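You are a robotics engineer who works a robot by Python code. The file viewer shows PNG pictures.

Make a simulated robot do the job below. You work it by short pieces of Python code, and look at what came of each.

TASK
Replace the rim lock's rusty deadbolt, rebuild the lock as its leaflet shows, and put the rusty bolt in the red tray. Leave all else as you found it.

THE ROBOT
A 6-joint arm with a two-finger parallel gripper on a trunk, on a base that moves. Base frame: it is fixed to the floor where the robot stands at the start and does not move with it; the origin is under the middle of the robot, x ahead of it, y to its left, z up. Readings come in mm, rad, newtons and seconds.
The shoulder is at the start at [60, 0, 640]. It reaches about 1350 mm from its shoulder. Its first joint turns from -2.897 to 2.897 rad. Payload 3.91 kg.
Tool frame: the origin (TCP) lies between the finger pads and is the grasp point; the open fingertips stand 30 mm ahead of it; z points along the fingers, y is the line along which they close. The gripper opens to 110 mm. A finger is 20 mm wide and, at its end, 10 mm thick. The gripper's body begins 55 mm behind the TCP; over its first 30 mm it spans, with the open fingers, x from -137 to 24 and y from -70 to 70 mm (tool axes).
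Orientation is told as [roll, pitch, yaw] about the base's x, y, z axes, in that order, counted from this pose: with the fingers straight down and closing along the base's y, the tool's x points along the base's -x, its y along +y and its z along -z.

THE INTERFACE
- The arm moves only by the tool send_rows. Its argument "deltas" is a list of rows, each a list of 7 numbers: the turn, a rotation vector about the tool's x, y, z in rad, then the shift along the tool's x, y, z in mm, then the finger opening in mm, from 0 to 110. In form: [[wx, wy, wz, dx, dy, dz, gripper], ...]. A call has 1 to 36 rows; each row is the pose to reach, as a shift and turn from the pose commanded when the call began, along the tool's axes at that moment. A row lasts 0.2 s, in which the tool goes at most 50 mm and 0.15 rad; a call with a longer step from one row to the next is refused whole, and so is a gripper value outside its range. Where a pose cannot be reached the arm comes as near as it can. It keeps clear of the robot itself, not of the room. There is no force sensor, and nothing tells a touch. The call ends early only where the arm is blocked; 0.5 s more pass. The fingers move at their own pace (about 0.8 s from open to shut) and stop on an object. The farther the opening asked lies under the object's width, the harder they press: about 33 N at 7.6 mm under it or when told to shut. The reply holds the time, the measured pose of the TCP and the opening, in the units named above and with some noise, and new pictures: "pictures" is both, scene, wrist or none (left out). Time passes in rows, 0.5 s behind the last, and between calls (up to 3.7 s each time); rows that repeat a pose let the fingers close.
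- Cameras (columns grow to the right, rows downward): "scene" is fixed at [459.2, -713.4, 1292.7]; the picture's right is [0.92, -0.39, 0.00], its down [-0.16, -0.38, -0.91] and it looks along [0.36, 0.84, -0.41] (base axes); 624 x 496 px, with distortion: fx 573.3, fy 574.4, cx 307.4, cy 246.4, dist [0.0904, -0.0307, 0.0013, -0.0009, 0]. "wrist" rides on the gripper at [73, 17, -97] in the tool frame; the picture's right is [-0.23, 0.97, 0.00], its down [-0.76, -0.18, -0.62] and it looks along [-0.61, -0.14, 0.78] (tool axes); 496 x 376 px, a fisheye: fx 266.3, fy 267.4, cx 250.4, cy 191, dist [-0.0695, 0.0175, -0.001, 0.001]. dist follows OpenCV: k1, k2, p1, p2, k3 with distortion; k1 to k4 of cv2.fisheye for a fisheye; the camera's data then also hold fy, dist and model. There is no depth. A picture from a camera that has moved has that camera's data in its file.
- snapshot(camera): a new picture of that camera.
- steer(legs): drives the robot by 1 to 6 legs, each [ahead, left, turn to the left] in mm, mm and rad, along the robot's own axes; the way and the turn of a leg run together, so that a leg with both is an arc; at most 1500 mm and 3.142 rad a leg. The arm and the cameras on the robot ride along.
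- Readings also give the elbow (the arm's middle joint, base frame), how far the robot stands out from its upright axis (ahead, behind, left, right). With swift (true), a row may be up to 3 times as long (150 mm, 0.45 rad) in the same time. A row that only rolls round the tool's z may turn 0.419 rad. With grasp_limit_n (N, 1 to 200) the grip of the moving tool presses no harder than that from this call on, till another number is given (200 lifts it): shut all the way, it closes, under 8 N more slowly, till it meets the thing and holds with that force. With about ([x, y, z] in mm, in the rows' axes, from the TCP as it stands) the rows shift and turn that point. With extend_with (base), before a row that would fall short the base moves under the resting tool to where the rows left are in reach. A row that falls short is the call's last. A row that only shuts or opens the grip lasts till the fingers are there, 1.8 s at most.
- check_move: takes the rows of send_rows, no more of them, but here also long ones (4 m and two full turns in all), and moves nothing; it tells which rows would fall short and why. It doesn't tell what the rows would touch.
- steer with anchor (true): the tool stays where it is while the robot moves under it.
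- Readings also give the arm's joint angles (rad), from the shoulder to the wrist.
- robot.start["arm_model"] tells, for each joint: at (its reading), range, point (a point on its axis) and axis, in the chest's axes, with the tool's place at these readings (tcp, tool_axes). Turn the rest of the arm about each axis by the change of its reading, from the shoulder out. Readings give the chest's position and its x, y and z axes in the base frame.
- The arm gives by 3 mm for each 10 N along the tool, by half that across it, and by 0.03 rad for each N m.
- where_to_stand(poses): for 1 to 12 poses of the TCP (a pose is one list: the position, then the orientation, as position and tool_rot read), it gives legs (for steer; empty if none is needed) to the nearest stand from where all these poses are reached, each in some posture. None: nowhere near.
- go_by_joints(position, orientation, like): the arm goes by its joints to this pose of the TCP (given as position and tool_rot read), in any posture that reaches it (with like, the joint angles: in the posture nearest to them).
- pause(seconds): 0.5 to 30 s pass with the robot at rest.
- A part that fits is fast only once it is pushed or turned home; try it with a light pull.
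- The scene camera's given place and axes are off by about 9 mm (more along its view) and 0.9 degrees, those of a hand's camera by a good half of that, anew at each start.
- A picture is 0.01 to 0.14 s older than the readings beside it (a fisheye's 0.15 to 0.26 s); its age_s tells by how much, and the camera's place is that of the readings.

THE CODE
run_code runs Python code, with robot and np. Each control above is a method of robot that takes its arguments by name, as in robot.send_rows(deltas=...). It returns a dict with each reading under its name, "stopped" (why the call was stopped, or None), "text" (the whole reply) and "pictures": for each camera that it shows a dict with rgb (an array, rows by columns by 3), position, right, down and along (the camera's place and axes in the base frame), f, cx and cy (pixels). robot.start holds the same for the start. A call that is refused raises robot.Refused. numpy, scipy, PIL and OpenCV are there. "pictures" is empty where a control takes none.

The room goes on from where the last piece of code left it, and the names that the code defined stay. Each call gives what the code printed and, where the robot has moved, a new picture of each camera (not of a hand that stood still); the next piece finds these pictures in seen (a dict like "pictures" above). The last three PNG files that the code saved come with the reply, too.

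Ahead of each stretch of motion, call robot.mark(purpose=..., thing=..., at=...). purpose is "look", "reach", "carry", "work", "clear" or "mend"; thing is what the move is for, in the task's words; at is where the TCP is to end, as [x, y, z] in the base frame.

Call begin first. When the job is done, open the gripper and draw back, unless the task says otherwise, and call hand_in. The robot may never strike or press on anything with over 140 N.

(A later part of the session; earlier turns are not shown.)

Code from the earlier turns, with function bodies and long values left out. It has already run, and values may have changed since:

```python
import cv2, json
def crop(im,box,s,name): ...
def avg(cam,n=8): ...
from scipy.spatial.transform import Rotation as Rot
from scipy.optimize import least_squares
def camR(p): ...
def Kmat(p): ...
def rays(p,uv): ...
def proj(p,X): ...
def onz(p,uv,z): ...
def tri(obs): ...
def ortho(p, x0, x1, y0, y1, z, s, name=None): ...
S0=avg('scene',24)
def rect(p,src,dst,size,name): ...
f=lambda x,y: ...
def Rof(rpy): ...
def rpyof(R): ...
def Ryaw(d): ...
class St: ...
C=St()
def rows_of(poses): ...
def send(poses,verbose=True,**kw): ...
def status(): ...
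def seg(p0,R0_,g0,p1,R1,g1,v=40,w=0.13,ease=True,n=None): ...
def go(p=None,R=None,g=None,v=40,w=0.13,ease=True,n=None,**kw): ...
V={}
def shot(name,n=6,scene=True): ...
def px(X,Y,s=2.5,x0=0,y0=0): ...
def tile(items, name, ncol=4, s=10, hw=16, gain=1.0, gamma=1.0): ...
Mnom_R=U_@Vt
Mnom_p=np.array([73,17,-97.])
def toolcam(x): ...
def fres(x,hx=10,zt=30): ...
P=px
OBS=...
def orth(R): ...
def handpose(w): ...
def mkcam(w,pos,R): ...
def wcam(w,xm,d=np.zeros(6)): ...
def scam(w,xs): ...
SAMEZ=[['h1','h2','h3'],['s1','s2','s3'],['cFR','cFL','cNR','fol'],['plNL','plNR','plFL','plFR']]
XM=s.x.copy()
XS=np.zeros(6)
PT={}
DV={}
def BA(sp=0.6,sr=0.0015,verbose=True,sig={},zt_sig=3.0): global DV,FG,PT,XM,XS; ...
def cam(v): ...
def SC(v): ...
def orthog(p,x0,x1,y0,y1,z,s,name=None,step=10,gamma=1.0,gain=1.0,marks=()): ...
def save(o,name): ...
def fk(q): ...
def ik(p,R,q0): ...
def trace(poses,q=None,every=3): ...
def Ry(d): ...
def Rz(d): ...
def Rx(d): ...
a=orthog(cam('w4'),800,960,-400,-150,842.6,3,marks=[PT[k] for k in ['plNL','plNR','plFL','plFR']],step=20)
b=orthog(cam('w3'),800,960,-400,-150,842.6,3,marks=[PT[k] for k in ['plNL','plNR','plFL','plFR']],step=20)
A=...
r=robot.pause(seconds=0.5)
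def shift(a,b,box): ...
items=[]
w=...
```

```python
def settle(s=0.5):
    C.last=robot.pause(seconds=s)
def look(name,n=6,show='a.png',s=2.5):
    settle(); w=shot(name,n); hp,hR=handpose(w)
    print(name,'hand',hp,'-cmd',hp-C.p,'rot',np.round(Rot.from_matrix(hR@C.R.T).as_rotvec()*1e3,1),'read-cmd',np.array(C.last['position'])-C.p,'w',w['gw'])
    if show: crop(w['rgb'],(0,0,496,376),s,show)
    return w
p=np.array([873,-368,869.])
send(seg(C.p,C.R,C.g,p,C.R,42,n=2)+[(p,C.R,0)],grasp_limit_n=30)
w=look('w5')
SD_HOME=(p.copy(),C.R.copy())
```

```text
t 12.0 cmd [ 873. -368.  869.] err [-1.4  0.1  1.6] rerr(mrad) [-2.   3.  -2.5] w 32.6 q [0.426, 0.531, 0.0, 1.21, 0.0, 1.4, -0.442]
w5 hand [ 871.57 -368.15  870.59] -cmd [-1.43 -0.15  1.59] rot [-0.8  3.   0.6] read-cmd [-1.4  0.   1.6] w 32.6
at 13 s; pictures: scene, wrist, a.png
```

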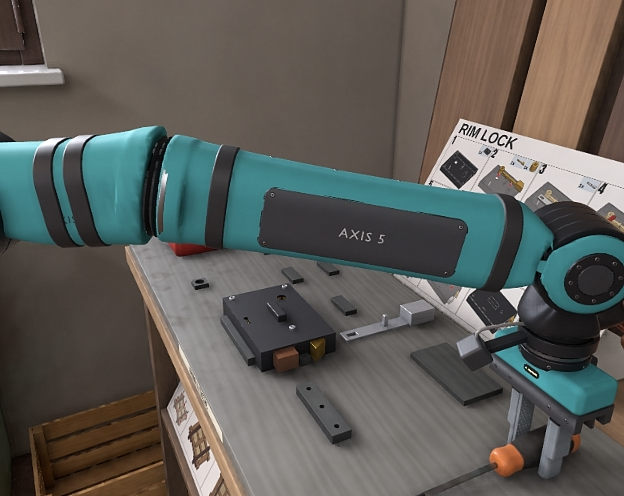

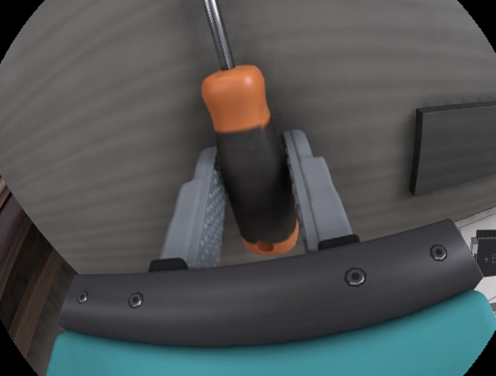

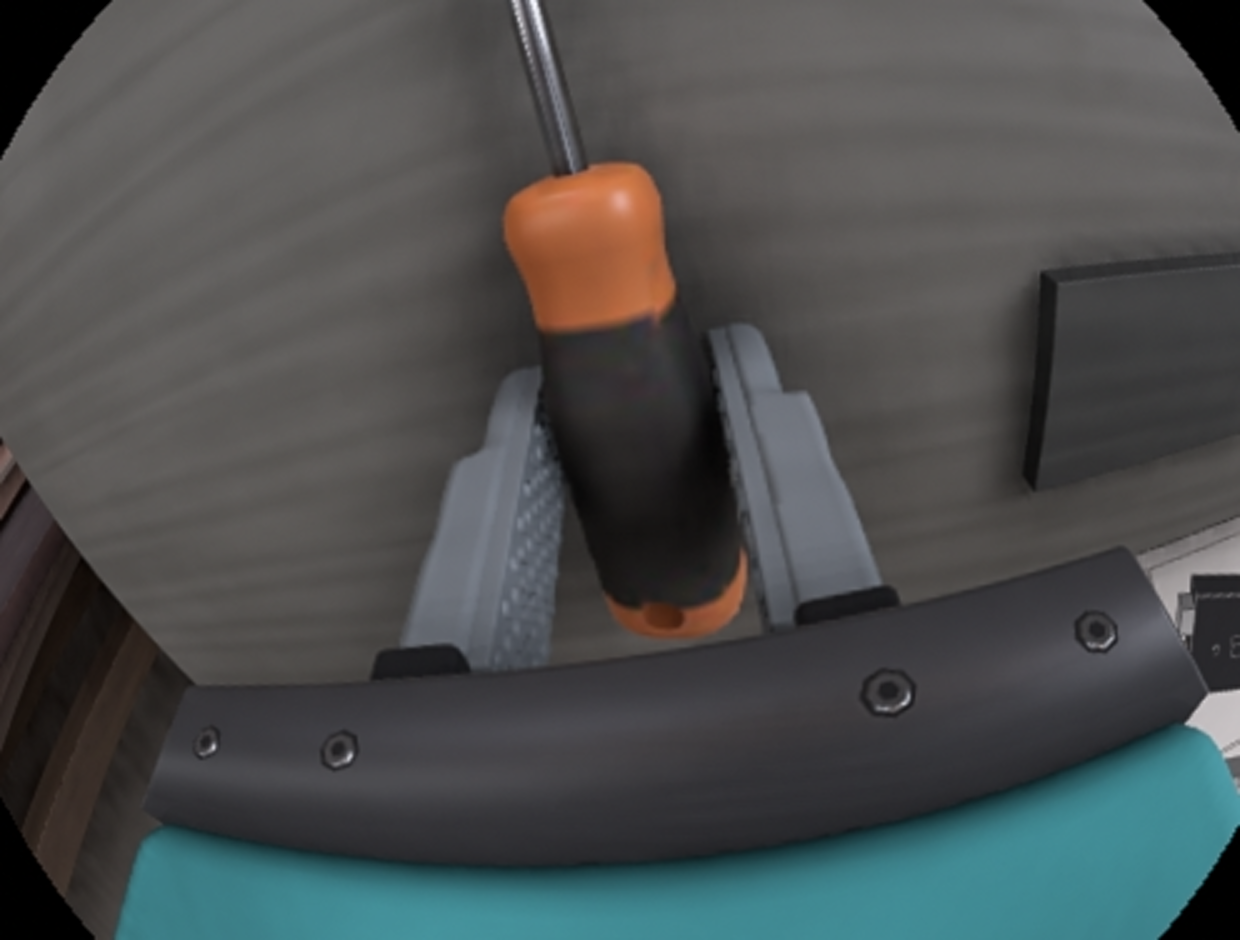

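```python
def path(wps,v=40,w=0.135,acc=3,start=None,blend=0.35):
    # waypoints (p,R,g); corners rounded, speed ramps at both ends
    W=[start or (C.p,C.R,C.g)]+[(np.array(p,float),R,g) for p,R,g in wps]
    D=[]
    for a,b in zip(W[:-1],W[1:]):
        vv=v
        T=max(np.linalg.norm(b[0]-a[0])/vv,np.linalg.norm(Rot.from_matrix(b[1]@a[1].T).as_rotvec())/w,0.3)
        n=max(2,int(round(T*20))); D+=seg(*a,*b,ease=False,n=n)
    D=[W[0]]+D; N=len(D)-1
    Pp=np.array([d[0] for d in D],float)
    k=int(20*blend*2)
    if k>0:
        Pe=np.vstack([2*Pp[0]-Pp[k:0:-1],Pp,2*Pp[-1]-Pp[-2:-k-2:-1]]) if N>k+1 else None
        if Pe is not None:
            ker=np.hanning(2*k+3)[1:-1]; ker/=ker.sum(); Pp=np.stack([np.convolve(Pe[:,i],ker,'valid') for i in range(3)],1)
    T=N/20; acc=min(acc,T); n=int(np.ceil(T+acc)); tt=np.linspace(0,T+acc,n+1)[1:]
    ss=np.where(tt<acc,tt**2/(2*acc),np.where(tt>T,T-(T+acc-tt)**2/(2*acc),tt-acc/2))*20
    out=[]
    for s_ in ss:
        i=min(int(s_),N-1); f=s_-i
        out.append((Pp[i]*(1-f)+Pp[i+1]*f,Rot.from_rotvec(f*Rot.from_matrix(D[i+1][1]@D[i][1].T).as_rotvec()).as_matrix()@D[i][1],D[i][2]*(1-f)+D[i+1][2]*f))
    return out
robot.mark(purpose='carry',thing='screwdriver',at=[634,-335,869])
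ps=path([([868,-367,905],Ryaw(-2),0),([750,-352,915],Ryaw(-90),0),([634,-335,895],Ryaw(-178),0)])
print(len(ps)); send(ps)
w=look('w6')
```

```text
27
t 18.5 cmd [ 634. -335.  895.] err [-0.5 -0.4  1. ] rerr(mrad) [-0.1  3.  -0.3] w 32.6 q [0.529, 0.133, 0.0, 1.74, -0.002, 1.269, 2.576]
w6 hand [ 631.05 -337.08  895.93] -cmd [-2.95 -2.08  0.93] rot [-1.1  0.5  0. ] read-cmd [-0.9 -0.6  1.1] w 32.6
at 19 s; pictures: scene, wrist, a.png
```

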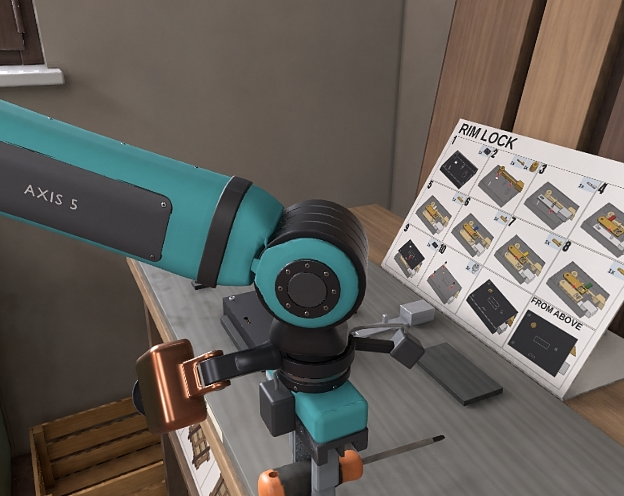

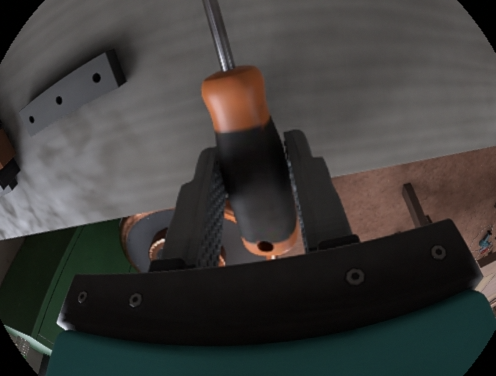

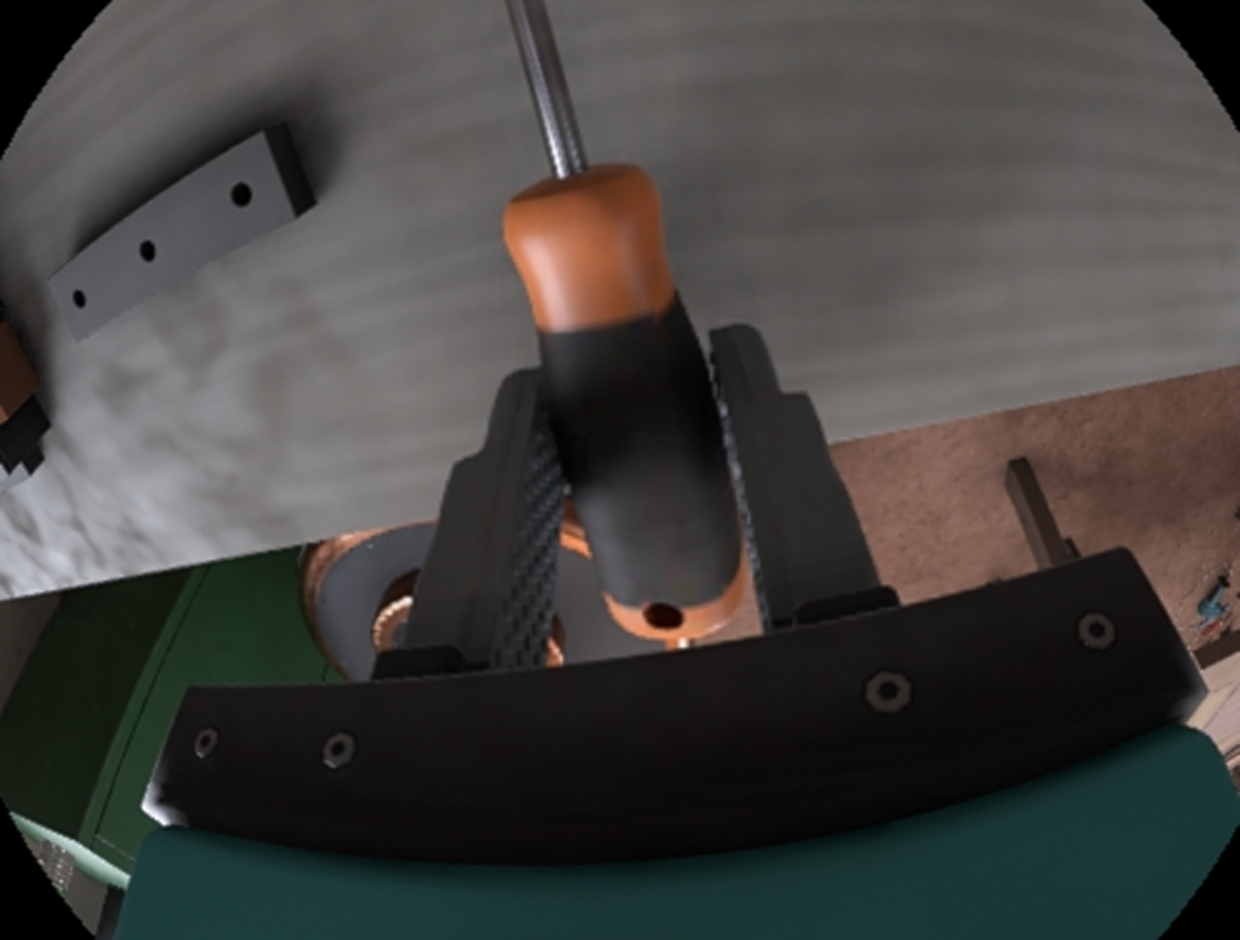

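```python
def darkblob(img,uv,r=5,sign=-1,it=3):
    g=np.float32(img).mean(2) if img.ndim==3 else img; u,v=uv
    for _ in range(it):
        U,Vv=np.meshgrid(np.arange(int(round(u))-r-1,int(round(u))+r+2),np.arange(int(round(v))-r-1,int(round(v))+r+2))
        a=g[np.clip(Vv,0,g.shape[0]-1),np.clip(U,0,g.shape[1]-1)]; d=np.hypot(U-u,Vv-v); bg=np.median(a[(d>r-1)&(d<r+1)])
        e=sign*(a-bg); e=np.clip(e/(0.6*e[d<r].max()),0.25,1)-0.25; e*=d<r
        u,v=(e*U).sum()/e.sum(),(e*Vv).sum()/e.sum()
    return (float(u),float(v))
for k,uv,r in [('h3',(241,194),7),('h2',(147,250),6),('h1',(79,298),5)]: OBS[k]['w6']=darkblob(V['w6']['f32'],P(*uv),r)
OBS['plNR']['w4b']=P(1070,280); OBS['plFR']['w4b']=P(1047,487); OBS['plNR']['w5']=P(1056,281); OBS['plFR']['w5']=P(1035,489)
OBS['collar']['w4b']=P(597,173)
SF={'w1':[(1,1,(424,191),0),(-1,1,(498,178),0)],'w2':[(1,1,(709-576,198),0),(-1,1,(790-576,178),0)],'w3':[(1,1,(1009-864,215),0),(-1,1,(1101-864,192),0)]}
SF['w1']=[(1,1,(424-288,191),0),(-1,1,(498-288,178),0)]
SFO=[]
for k in SF:
    i=['w0','w1','w2','w3','w4b'].index(k); cu,cv_=items[2*i][1]
    for sx,sy,(a,b),_ in SF[k]: SFO.append((k,sx,sy,(cu+(a-143.5)/6,cv_+(b-143.5)/6)))
it=[(V[v]['f32'],OBS[k][v],k+v) for k,v in [('h1','w6'),('h2','w6'),('h3','w6'),('plNR','w4b'),('plFR','w4b'),('plNR','w5'),('plFR','w5'),('collar','w4b')]]+[(V[k]['S']['f32'],uv,k) for k,_,_,uv in SFO]
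tile(it,'a.png',ncol=7,s=10,hw=10,gamma=0.7)
crop(V['w6']['S']['rgb'],(400,420,460,460),16,'b.png')
```

```text
at 19 s; pictures: a.png, b.png
```

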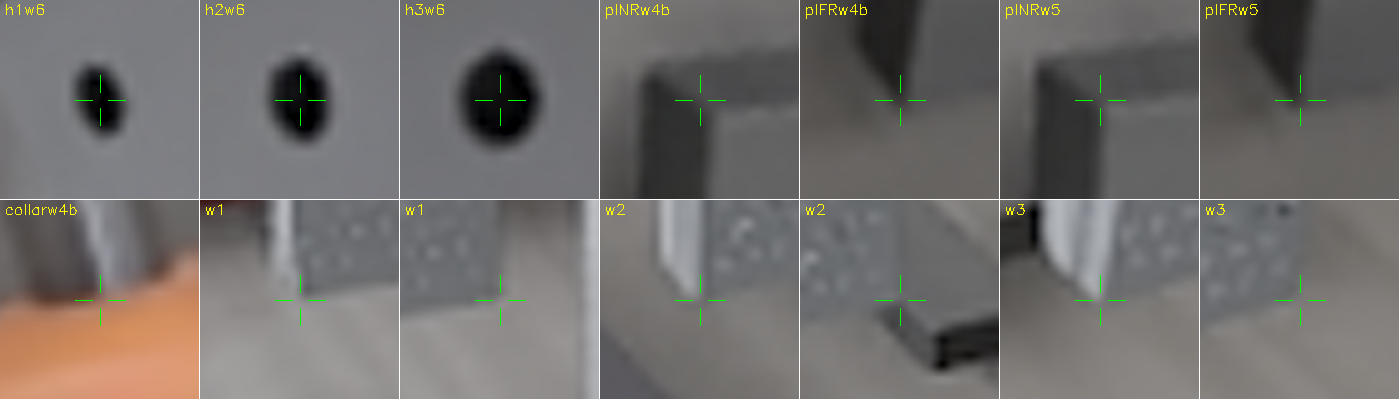

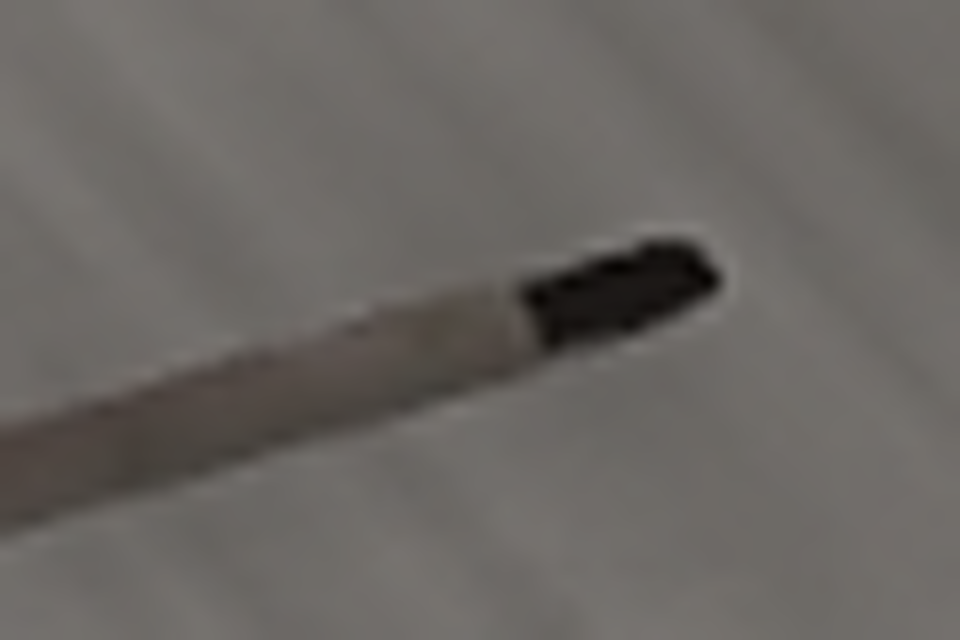

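```python
def adj(k,v,du,dv): a=OBS[k][v]; OBS[k][v]=(a[0]+du,a[1]+dv)
adj('plNR','w4b',1.0,1.0); adj('plNR','w5',0.5,0.6); adj('plFR','w4b',0.2,0.3); adj('plFR','w5',-0.2,0.4); adj('collar','w4b',-1,-0.8)
Mrep_p=np.array([72.5,16.5,-97.3])
STALE={'w1':np.array([130,-253,-26.]),'w2':np.array([83,-165,-15.]),'w3':np.array([95,-192,-25.])}
SIG={'collar':1.2,'tip':1.0,'s1':0.7,'s2':0.7,'s3':0.7,'plFR':0.6}
def BA(sp=0.5,sr=0.0012,verbose=True,zt_sig=2.0):
    global XM,XS,PT,DV,FG
    names=[k for k in OBS if len(OBS[k])>1]; views=sorted({v for k in names for v in OBS[k] if v!='S'})
    X0=[PT[k] if k in PT else tri([(scam(S0,XS) if v=='S' else wcam(V[v],XM),uv) for v,uv in OBS[k].items()])[0] for k in names]
    x0=np.r_[XM,XS,FG,np.ravel([DV.get(v,np.zeros(6)) for v in views]),np.ravel(X0)]
    nv=len(views); idx={k:i for i,k in enumerate(names)}
    byv={v:[k for k in names if v in OBS[k]] for v in views+['S']}
    HP={v:handpose(V[v]) for v in set(views)|{a[0] for a in SFO}}
    WW=[]
    for v in views:
        Wm=np.eye(3)/sp
        if v in STALE: u=STALE[v]/np.linalg.norm(STALE[v]); Wm=(np.eye(3)-np.outer(u,u))/1.5+np.outer(u,u)/8
        WW.append(Wm)
    WW=np.array(WW); SR=np.array([0.003 if v in STALE else sr for v in views])[:,None]
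    UV={v:np.array([OBS[k][v] for k in byv[v]]) for v in byv}; SG={v:np.array([SIG.get(k,0.4) for k in byv[v]])[:,None] for v in byv}; II={v:[idx[k] for k in byv[v]] for v in byv}
    def res(x,det=False):
        xm,xs,fg=x[:6],x[6:12],x[12:14]; dv=x[14:14+6*nv].reshape(-1,6); X=x[14+6*nv:].reshape(-1,3); r=[]; D={}
        Rm=Rot.from_rotvec(xm[3:6]).as_matrix()@Mnom_R; dR=Rot.from_rotvec(dv[:,3:]).as_matrix()
        for i,v in enumerate(views+['S']):
            if v=='S': c=scam(S0,xs)
            else: R=dR[i]@HP[v][1]; c=mkcam(V[v],HP[v][0]+dv[i,:3]+R@(Mnom_p+xm[:3]),R@Rm)
            e=proj(c,X[II[v]])-UV[v]; D[v]=e
            r.append((e/SG[v]).ravel())
        e=proj(c,[HP[k][0]+HP[k][1]@np.array([sx*fg[0],sy*V[k]['gw']/2,fg[1]]) for k,sx,sy,uv in SFO])-np.array([a[3] for a in SFO]); D['SF']=e; r.append(e.ravel()/0.8)
        r+=[fres(xm,*fg)/0.5,xm[:3]/4,xm[3:]/0.008,xs[:3]/9,xs[3:]/0.016,[(fg[0]-10)/1,(fg[1]-30)/zt_sig],np.einsum('nij,nj->ni',WW,dv[:,:3]).ravel(),(dv[:,3:]/SR).ravel()]
        for g in SAMEZ:
            z=X[[idx[k] for k in g if k in idx],2]
            if len(z): r.append((z-z.mean())/0.2)
        return D if det else np.concatenate(r)
    so=least_squares(res,x0,loss='soft_l1',f_scale=2,x_scale='jac',max_nfev=40); x=so.x
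    XM,XS,FG=x[:6],x[6:12],x[12:14]; DV.update({v:x[14+6*i:20+6*i] for i,v in enumerate(views)}); PT.update({k:x[14+6*nv:].reshape(-1,3)[i] for i,k in enumerate(names)})
    if verbose:
        sd=np.sqrt(np.diag(np.linalg.inv(so.jac.T@so.jac)))
        print('mount',XM[:3],XM[3:]*1e3,'sd',sd[:3],sd[3:6]*1e3,'finger',FG,sd[12:14]); print('scene',XS[:3],XS[3:]*1e3)
        D=res(x,True); print('SF',D.pop('SF').ravel())
        for v in D: print(v,'rms',np.sqrt((D[v]**2).mean()).round(2),[(k,e.round(1).tolist()) for k,e in zip(byv[v],D[v]) if np.abs(e).max()>0.9],(DV[v][:3],DV[v][3:]*1e3) if v!='S' else '')
        for k in names: print(k,PT[k],end='; ')
        print()
BA()
print(fres(XM,*FG).reshape(-1,6))
print(onz(cam('w6'),[P(10,600),P(300,543),P(840,441),P(1230,366)],837))
```

```text
mount [-4.73 -1.74  7.41] [5.54 3.23 7.11] sd [0.46 0.42 1.99] [2.58 3.73 1.83] finger [ 9.41 28.92] [0.11 1.97]
scene [4.55 3.91 7.98] [ 4.08 -0.79 -8.75]
SF [ 0.44 -0.19  0.32 -0.34 -0.17 -0.05 -0.78  0.04  0.79  0.2  -0.42 -0.75]
w0 rms 0.05 [] (array([-0.05,  0.05, -0.06]), array([0.07, 0.08, 0.  ]))
w1 rms 0.33 [('collar', [1.0, 1.0])] (array([-1.67,  1.76,  1.73]), array([ 0.72, -1.22, -1.6 ]))
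w2 rms 0.34 [] (array([-0.5 ,  0.69,  1.95]), array([1.24, 0.75, 0.68]))
w3 rms 0.36 [] (array([-1.42,  6.04,  0.53]), array([-2.26,  0.41,  1.67]))
w4b rms 0.34 [] (array([-1.53, -0.15, -0.39]), array([-0.21,  0.15,  0.3 ]))
w5 rms 0.09 [] (array([0.32, 0.16, 0.28]), array([ 0.17, -0.02, -0.2 ]))
w6 rms 0.12 [] (array([0.83, 0.05, 0.08]), array([ 0.1 , -0.19, -0.49]))
S rms 0.29 [('plNL', [0.2, -1.1])] 
h1 [ 694.25 -183.85  851.61]; h2 [ 695.42 -220.02  851.58]; h3 [ 696.59 -256.3   851.6 ]; s1 [663.52  33.93 872.61]; s2 [749.25  36.85 872.59]; s3 [715.65 -78.56 872.59]; fol [734.3   10.23 869.59]; ring [641.99 154.05 848.08]; cFR [ 766.75 -110.9   869.62]; cFL [760.84  49.17 869.63]; cNR [ 657.9  -114.42  869.66]; plNL [ 854.62 -163.97  844.92]; plNR [ 859.13 -272.73  845.02]; plFL [ 914.31 -161.3   845.18]; plFR [ 918.42 -270.85  845.12]; collar [ 823.29 -370.29  850.01]; tip [ 720.74 -371.23  845.76]; 
[[ 0.42 -0.15 -0.1   0.44 -0.01  0.19]
 [ 0.41 -0.2  -0.34  0.44 -0.16 -0.09]
 [ 0.5  -0.11  0.01  0.17 -0.24  0.22]
 [-0.11 -0.1   0.32 -0.22 -0.49  0.02]]
[[ 567.82   68.83  837.  ]
 [ 580.53 -206.61  837.  ]
 [ 587.3  -386.5   837.  ]
 [ 593.67 -553.92  837.  ]]
at 19 s; pictures: none, as the robot has not moved
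```

```python
p=np.array([635,-335,869.7])
send(seg(C.p,C.R,0,p,C.R,0,n=4)+[(p,C.R,0),(p,C.R,45),(p,C.R,64)])
w=look('w7')
```

```text
t 20.8 cmd [ 635.  -335.   869.7] err [-1.4 -0.3  0.4] rerr(mrad) [-0.1  3.  -0.3] w 63.5 q [0.529, 0.143, 0.0, 1.773, 0.0, 1.223, 2.578]
w7 hand [ 632.85 -336.64  868.96] -cmd [-2.15 -1.64 -0.74] rot [-1.3  1.1  1. ] read-cmd [-1.3 -0.3  0.4] w 64.0
at 21 s; pictures: scene, wrist, a.png
```

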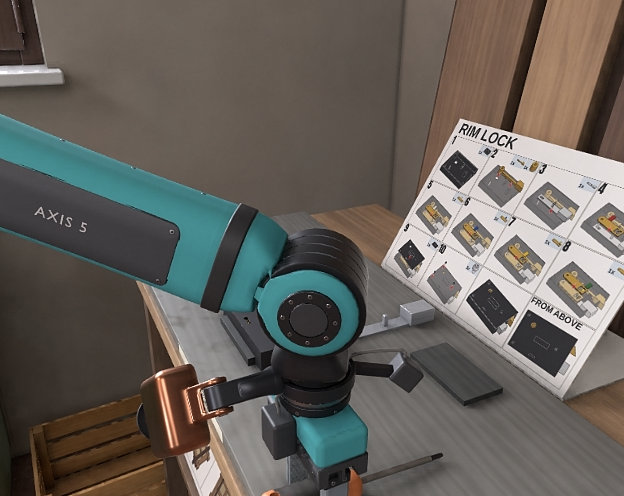

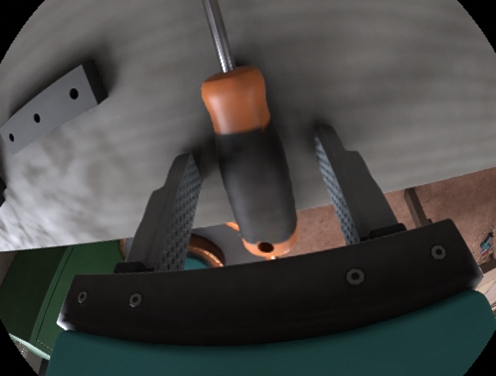

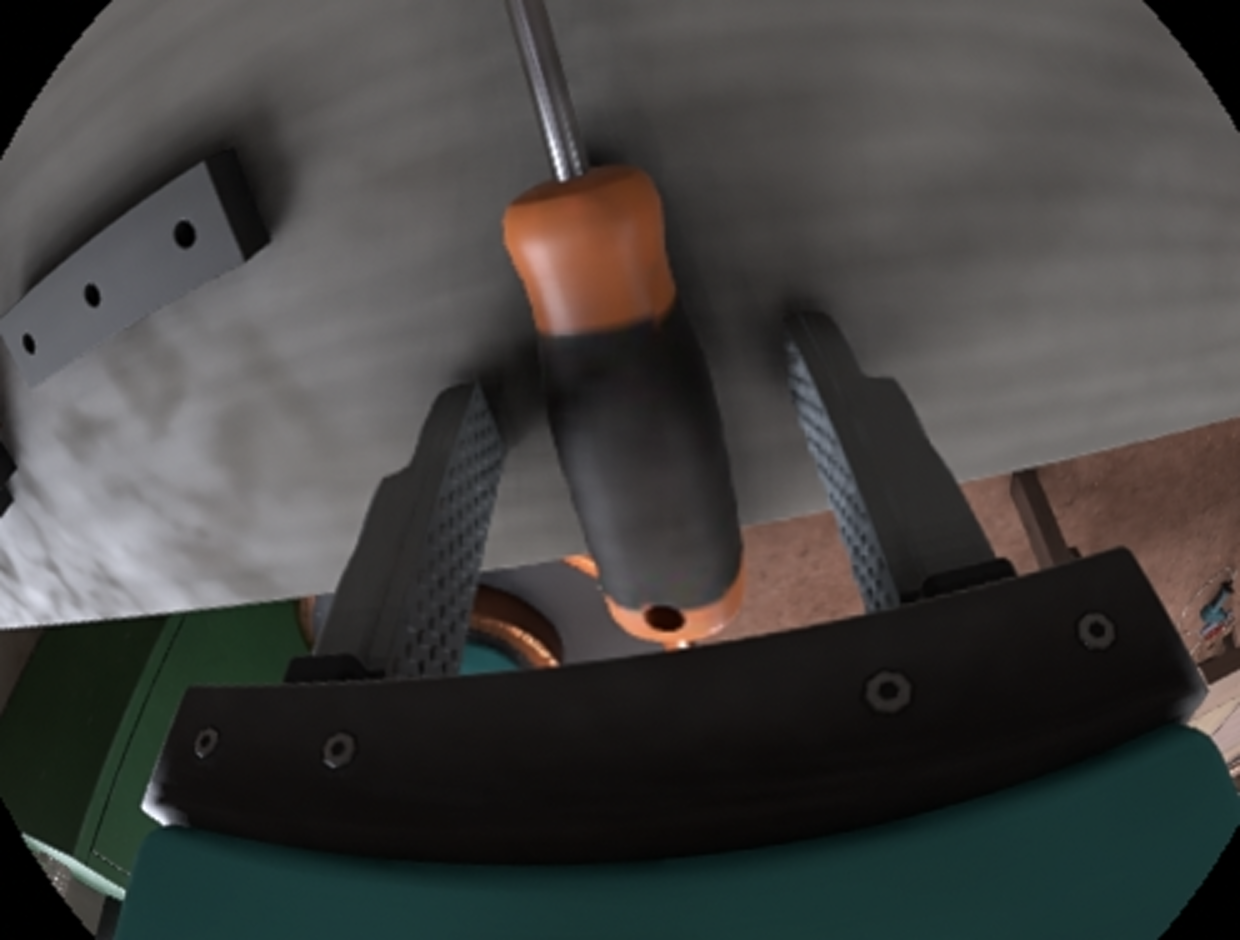

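```python
def RP(th,yaw=2): return Rz(yaw)@Ry(-th)@Ryaw(180)
robot.mark(purpose='reach',thing='screwdriver',at=[613,-336,855])
ps=path([([628,-335,880],RP(15),64),([606,-335.5,876],RP(52),64),([596,-336,858],RP(87),60)],w=0.10)
q=trace(ps,every=4)
r=robot.check_move(deltas=rows_of(ps)); print(r['text'])
```

```text
0 [ 634.59 -335.    870.3 ] [0.53 0.15 0.   1.77 0.01 1.21 2.57] 
4 [ 625.69 -335.05  879.58] [0.6  0.05 0.   1.89 0.24 0.94 2.39] 
8 [ 612.66 -335.35  877.21] [ 0.68 -0.03  0.    2.06  0.75  0.68  1.93] 
12 [ 602.94 -335.65  870.49] [ 0.76 -0.04  0.    2.21  1.53  0.69  1.19] 
16 [ 597.   -335.95  859.8 ] [0.8  0.02 0.   2.33 2.05 0.98 0.69] 
18 [ 596. -336.  858.] [0.8  0.03 0.   2.34 2.11 1.05 0.64] 
max step 0.203
every row is in reach
at 21 s; pictures: scene, wrist
```

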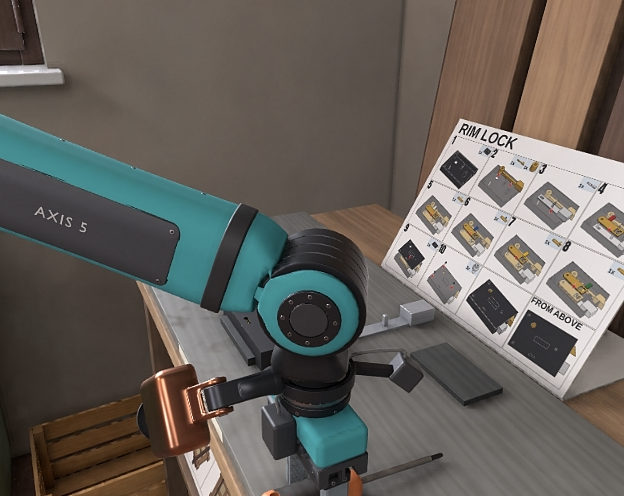

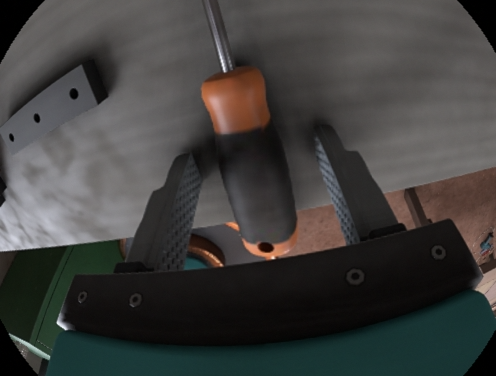

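```python
send(ps); w=look('w8')
```

```text
t 25.6 cmd [ 596. -336.  858.] err [-0.2  0.5  0.4] rerr(mrad) [ 3.3  2.4 -2.6] w 59.8 q [0.806, 0.023, 0.0, 2.349, 2.108, 1.044, 0.644]
w8 hand [ 594.33 -337.5   859.45] -cmd [-1.67 -1.5   1.45] rot [ 3.2  4.6 -2.1] read-cmd [-0.1  0.4  0.3] w 59.8
at 26 s; pictures: scene, wrist, a.png
```

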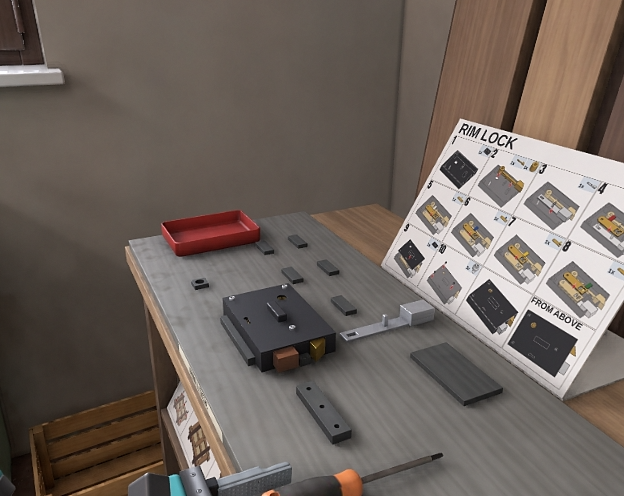

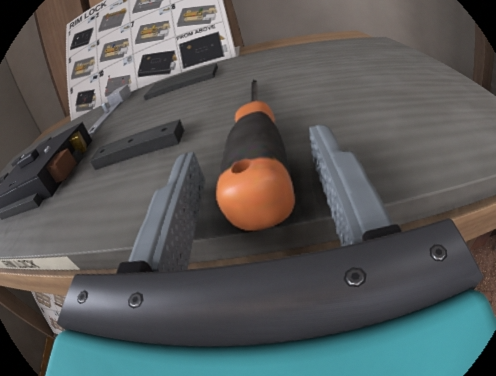

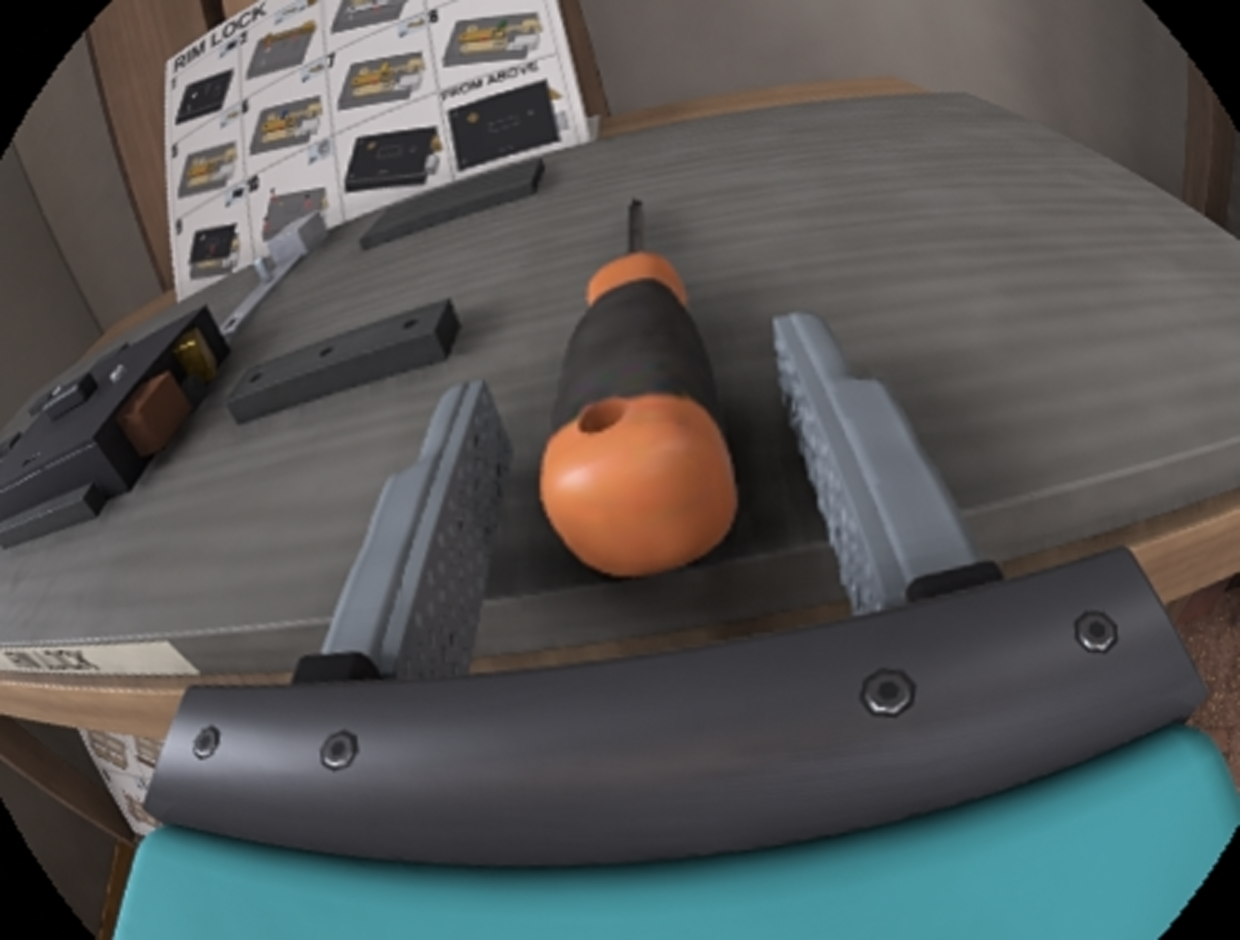

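```python
def pred(v,names,s=10,hw=10,ncol=7,name='a.png',gamma=0.7):
    c=cam(v); it=[]
    for k in names:
        uv=OBS[k].get(v) if k in OBS else None
        if uv is None: uv=tuple(proj(c,PT[k])[0])
        it.append((V[v]['f32'],uv,k+' '+v))
    tile(it,name,ncol=ncol,s=s,hw=hw,gamma=gamma); return {k:i[1] for k,i in zip(names,it)}
for k,uv,r in [('h3',(184,233),7),('h2',(92,294),6),('h1',(28,343),5)]: OBS[k]['w7']=darkblob(V['w7']['f32'],P(*uv),r)
pp=pred('w8',['h1','h2','h3','s3','cFR','cNR','plNL','plNR','plFL','plFR'],ncol=5)
tile([(V['w8']['f32'],P(636,202),'tip'),(V['w8']['S']['f32'],(441.5,455),'tip S'),(V['w7']['f32'],P(568,180),'collar'),(V['w8']['S']['f32'],(360.5,481),'collar S')],'b.png',s=14,hw=12,gamma=0.8)
```

```text
at 26 s; pictures: a.png, b.png
```

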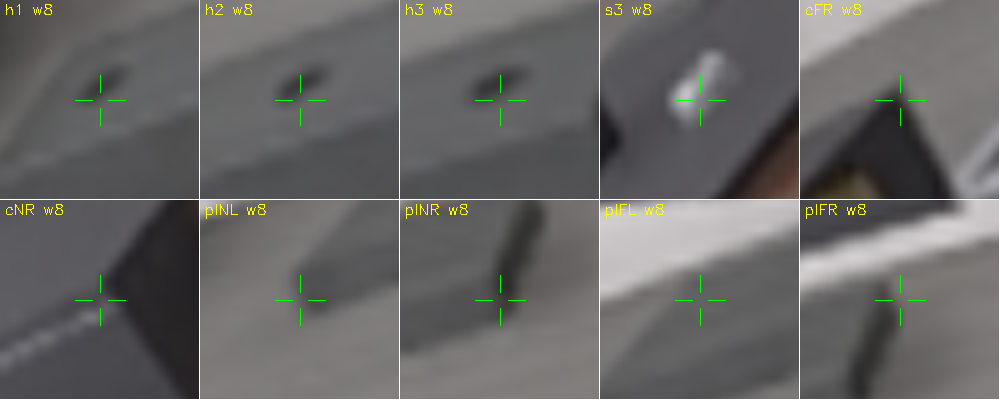

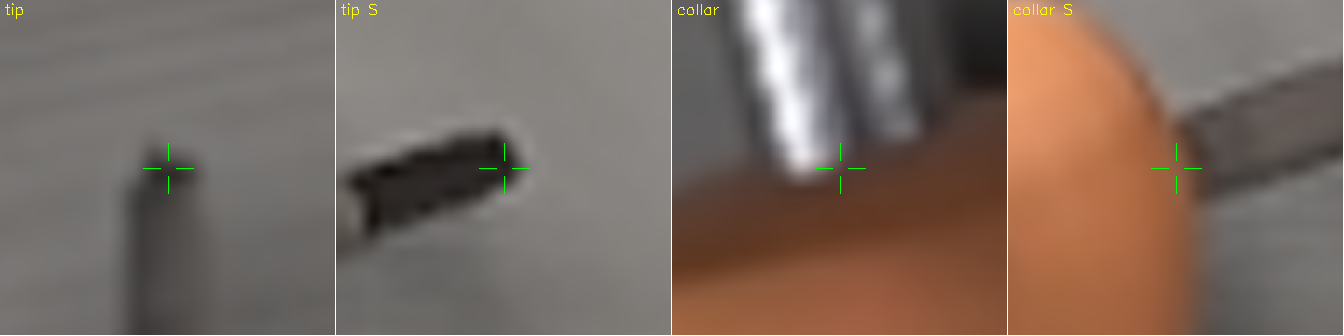

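```python
def addobs(v,pp,d):
    for k,(a,b) in d.items(): OBS.setdefault(k,{})[v]=(pp[k][0]+a,pp[k][1]+b)
addobs('w8',pp,{'h1':(0.5,-1.6),'h2':(0.2,-1.7),'h3':(-0.3,-1.6),'s3':(0.2,-1.3),'cFR':(0,-1.2),'plFR':(-1.4,-1.6)})
OBS['tip2']={'w8':tuple(np.add(P(636,202),(0.2,-0.7))),'S':(442.2,454.0)}
OBS['col2']={'w7':tuple(np.add(P(568,180),(0.6,-0.3))),'S':(360.8,480.9)}; SIG['col2']=1.5; SIG['tip2']=0.6
BA()
hp,hR=handpose(V['w8']); hp=hp+DV['w8'][:3]; print(hp,hR[:,2].round(4).tolist())
print('tip in hand',hR.T@(PT['tip2']-hp),'collar',hR.T@(PT['col2']-hp))
print('mat edge',onz(cam('w8'),[P(100,635),P(500,597),P(800,545),P(1000,503)],839),'wood edge',onz(cam('w8'),[P(60,700),P(1200,515)],827))
```

```text
mount [-4.4  -1.68  5.82] [5.42 1.32 7.67] sd [0.34 0.32 0.69] [1.95 2.5  1.52] finger [ 9.43 27.38] [0.11 0.64]
scene [2.79 3.63 7.96] [ 4.92 -3.93 -9.26]
SF [ 0.56 -0.43  0.46 -0.55 -0.01 -0.28 -0.61 -0.15  0.93 -0.01 -0.27 -0.93]
w0 rms 0.1 [] (array([-0.13,  0.06, -0.12]), array([ 0.11,  0.18, -0.03]))
w1 rms 0.34 [('collar', [1.0, 1.1])] (array([-1.74,  1.86,  1.23]), array([ 0.88, -1.08, -1.71]))
w2 rms 0.36 [] (array([-0.62,  0.6 ,  1.62]), array([1.25, 0.42, 0.87]))
w3 rms 0.35 [] (array([-1.53,  6.05,  0.44]), array([-2.44,  0.42,  1.7 ]))
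w4b rms 0.33 [] (array([-1.58, -0.16, -0.4 ]), array([-0.22,  0.13,  0.33]))
w5 rms 0.07 [] (array([0.28, 0.15, 0.26]), array([ 0.16, -0.02, -0.17]))
w6 rms 0.09 [] (array([ 0.64, -0.2 , -0.22]), array([-0.21, -0.06, -0.51]))
w7 rms 0.38 [] (array([0.78, 0.66, 1.22]), array([ 0.66, -0.34, -0.2 ]))
w8 rms 0.26 [] (array([-0.09, -0.24,  0.01]), array([ 0.12,  0.21, -0.36]))
S rms 0.58 [('plNL', [0.1, -1.1]), ('col2', [-2.9, -0.8])] 
h1 [ 694.19 -183.97  852.54]; h2 [ 695.34 -220.17  852.51]; h3 [ 696.51 -256.38  852.53]; s1 [663.5   34.08 873.8 ]; s2 [749.33  37.02 873.8 ]; s3 [715.61 -78.52 873.78]; fol [734.32  10.35 870.82]; ring [642.07 153.95 849.61]; cFR [ 766.74 -110.87  870.84]; cFL [760.94  49.34 870.87]; cNR [ 657.77 -114.31  870.85]; plNL [ 854.53 -164.07  846.68]; plNR [ 858.99 -272.76  846.77]; plFL [ 914.28 -161.37  846.95]; plFR [ 918.38 -270.77  846.89]; collar [ 823.17 -370.29  851.39]; tip [ 720.7  -371.75  846.59]; tip2 [ 784.87 -332.24  846.17]; col2 [ 681.8  -334.62  853.77]; 
[ 594.24 -337.73  859.46] [0.9978, 0.033, -0.0568]
tip in hand [ -2.44   0.81 191.16] collar [-0.71 -0.22 87.79]
mat edge [[ 582.56 -156.28  839.  ]
 [ 586.61 -305.08  839.  ]
 [ 588.95 -364.08  839.  ]
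 [ 590.03 -406.06  839.  ]] wood edge [[ 562.1  -121.59  827.  ]
 [ 583.14 -465.42  827.  ]]
at 26 s; pictures: none, as the robot has not moved
```

```python
p=C.p+hR@np.array([-2.0,0.4,21])
send(seg(C.p,C.R,C.g,p,C.R,42,n=4)+[(p,C.R,0)],grasp_limit_n=200)
w=look('w9'); SD_EDGE=(p.copy(),C.R.copy())
```

```text
t 28.0 cmd [ 616.85 -335.7   854.81] err [-2.25  0.7   1.19] rerr(mrad) [ 5.5 -2.7 -3.6] w 33.1 q [0.773, 0.045, 0.0, 2.328, 2.143, 1.03, 0.628]
w9 hand [ 614.25 -337.23  857.65] -cmd [-2.6  -1.53  2.84] rot [ 5.2 -0.4 -4.1] read-cmd [-2.25  0.7   1.09] w 33.1
at 29 s; pictures: scene, wrist, a.png
```

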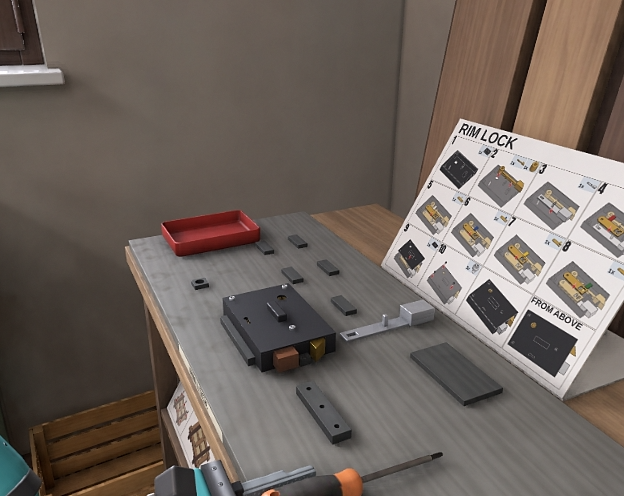

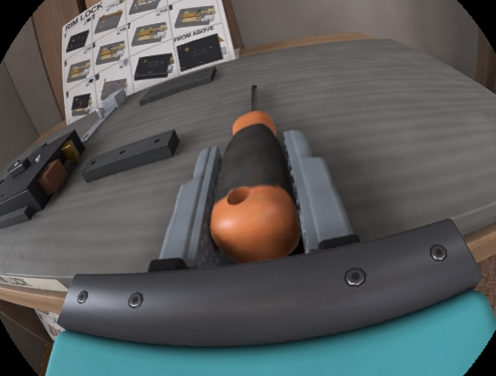

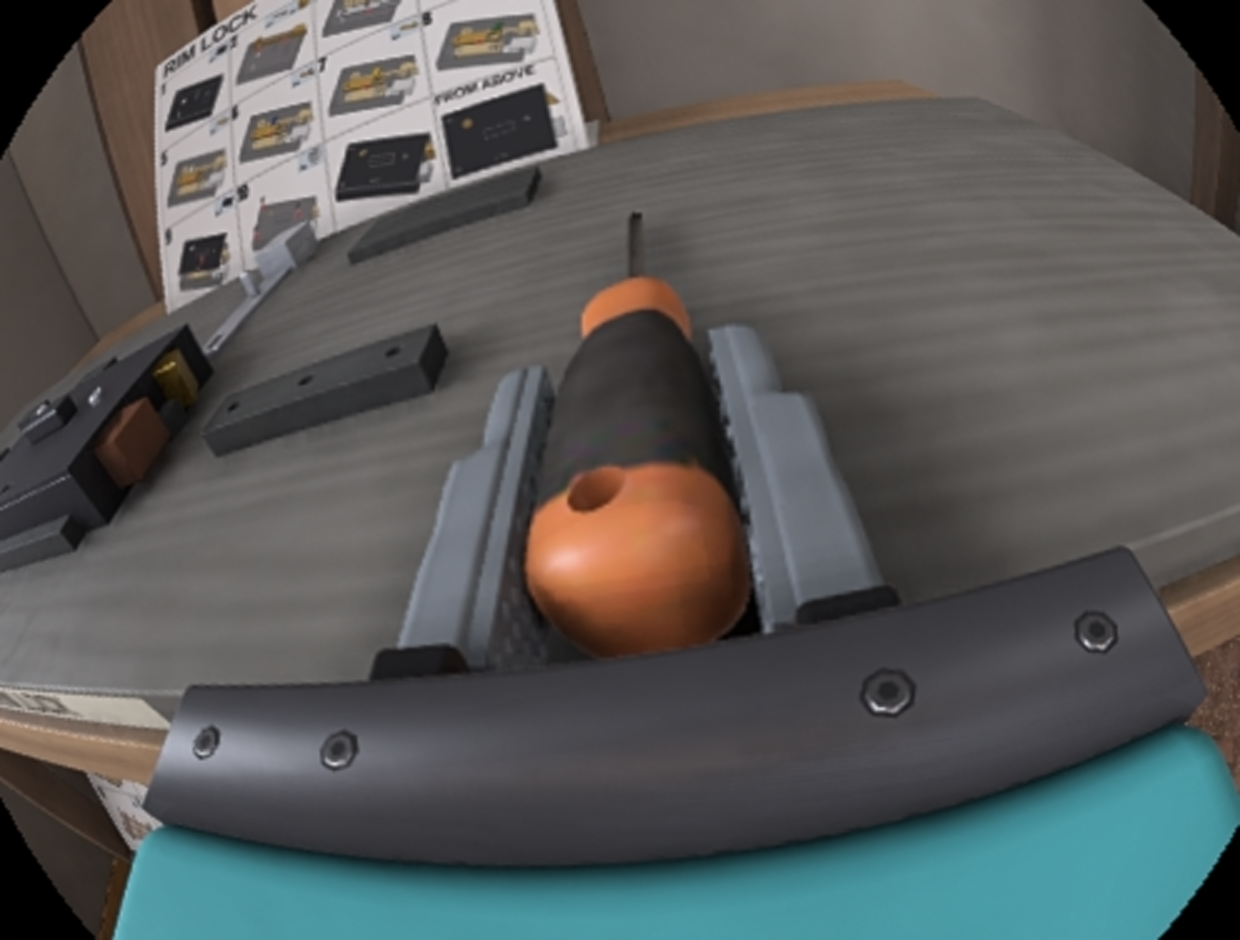

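```python
robot.mark(purpose='carry',thing='screwdriver',at=[716,-78,1058])
ps=path([([610,-335,895],RP(84),0),([628,-270,988],RP(55,6),0),([680,-150,1052],RP(22,12),0),([716.5,-77.5,1060],RP(0,17),0)],w=0.11)
q=trace(ps,every=4); print([round((p+R[:,2]*171)[2]) for p,R,g in ps])
send(ps); w=look('w10',n=12)
crop(w['rgb'],(200,40,310,130),11,'b.png')
```

```text
0 [ 615.77 -335.59  861.18] [0.77 0.05 0.   2.32 2.13 1.02 0.64] 
4 [ 619.19 -301.8   942.5 ] [ 0.71 -0.11  0.    2.18  1.58  0.72  1.22] 
8 [ 643.94 -233.21 1007.62] [ 0.52 -0.14  0.    1.94  0.65  0.78  2.14] 
12 [ 682.29 -145.55 1052.19] [ 0.29 -0.03  0.    1.67  0.18  1.19  2.6 ] 
16 [ 714.89  -80.69 1059.65] [0.13 0.11 0.   1.48 0.01 1.54 2.72] 
17 [ 716.5  -77.5 1060. ] [ 0.12  0.11  0.    1.47 -0.    1.56  2.73] 
max step 0.252
[851, 865, 878, 880, 882, 885, 888, 888, 886, 886, 887, 890, 892, 889, 888, 888, 889, 889]
t 33.3 cmd [ 716.5  -77.5 1060. ] err [-0.9 -1.9  1. ] rerr(mrad) [-0.2 -6.3 -0.1] w 32.8 q [0.12, 0.105, 0.0, 1.47, 0.002, 1.559, 2.726]
w10 hand [ 715.82  -80.12 1062.01] -cmd [-0.68 -2.62  2.01] rot [ 0.8 -3.9 -0.3] read-cmd [-0.9 -1.9  1.1] w 32.8
at 34 s; pictures: scene, wrist, a.png, b.png
```

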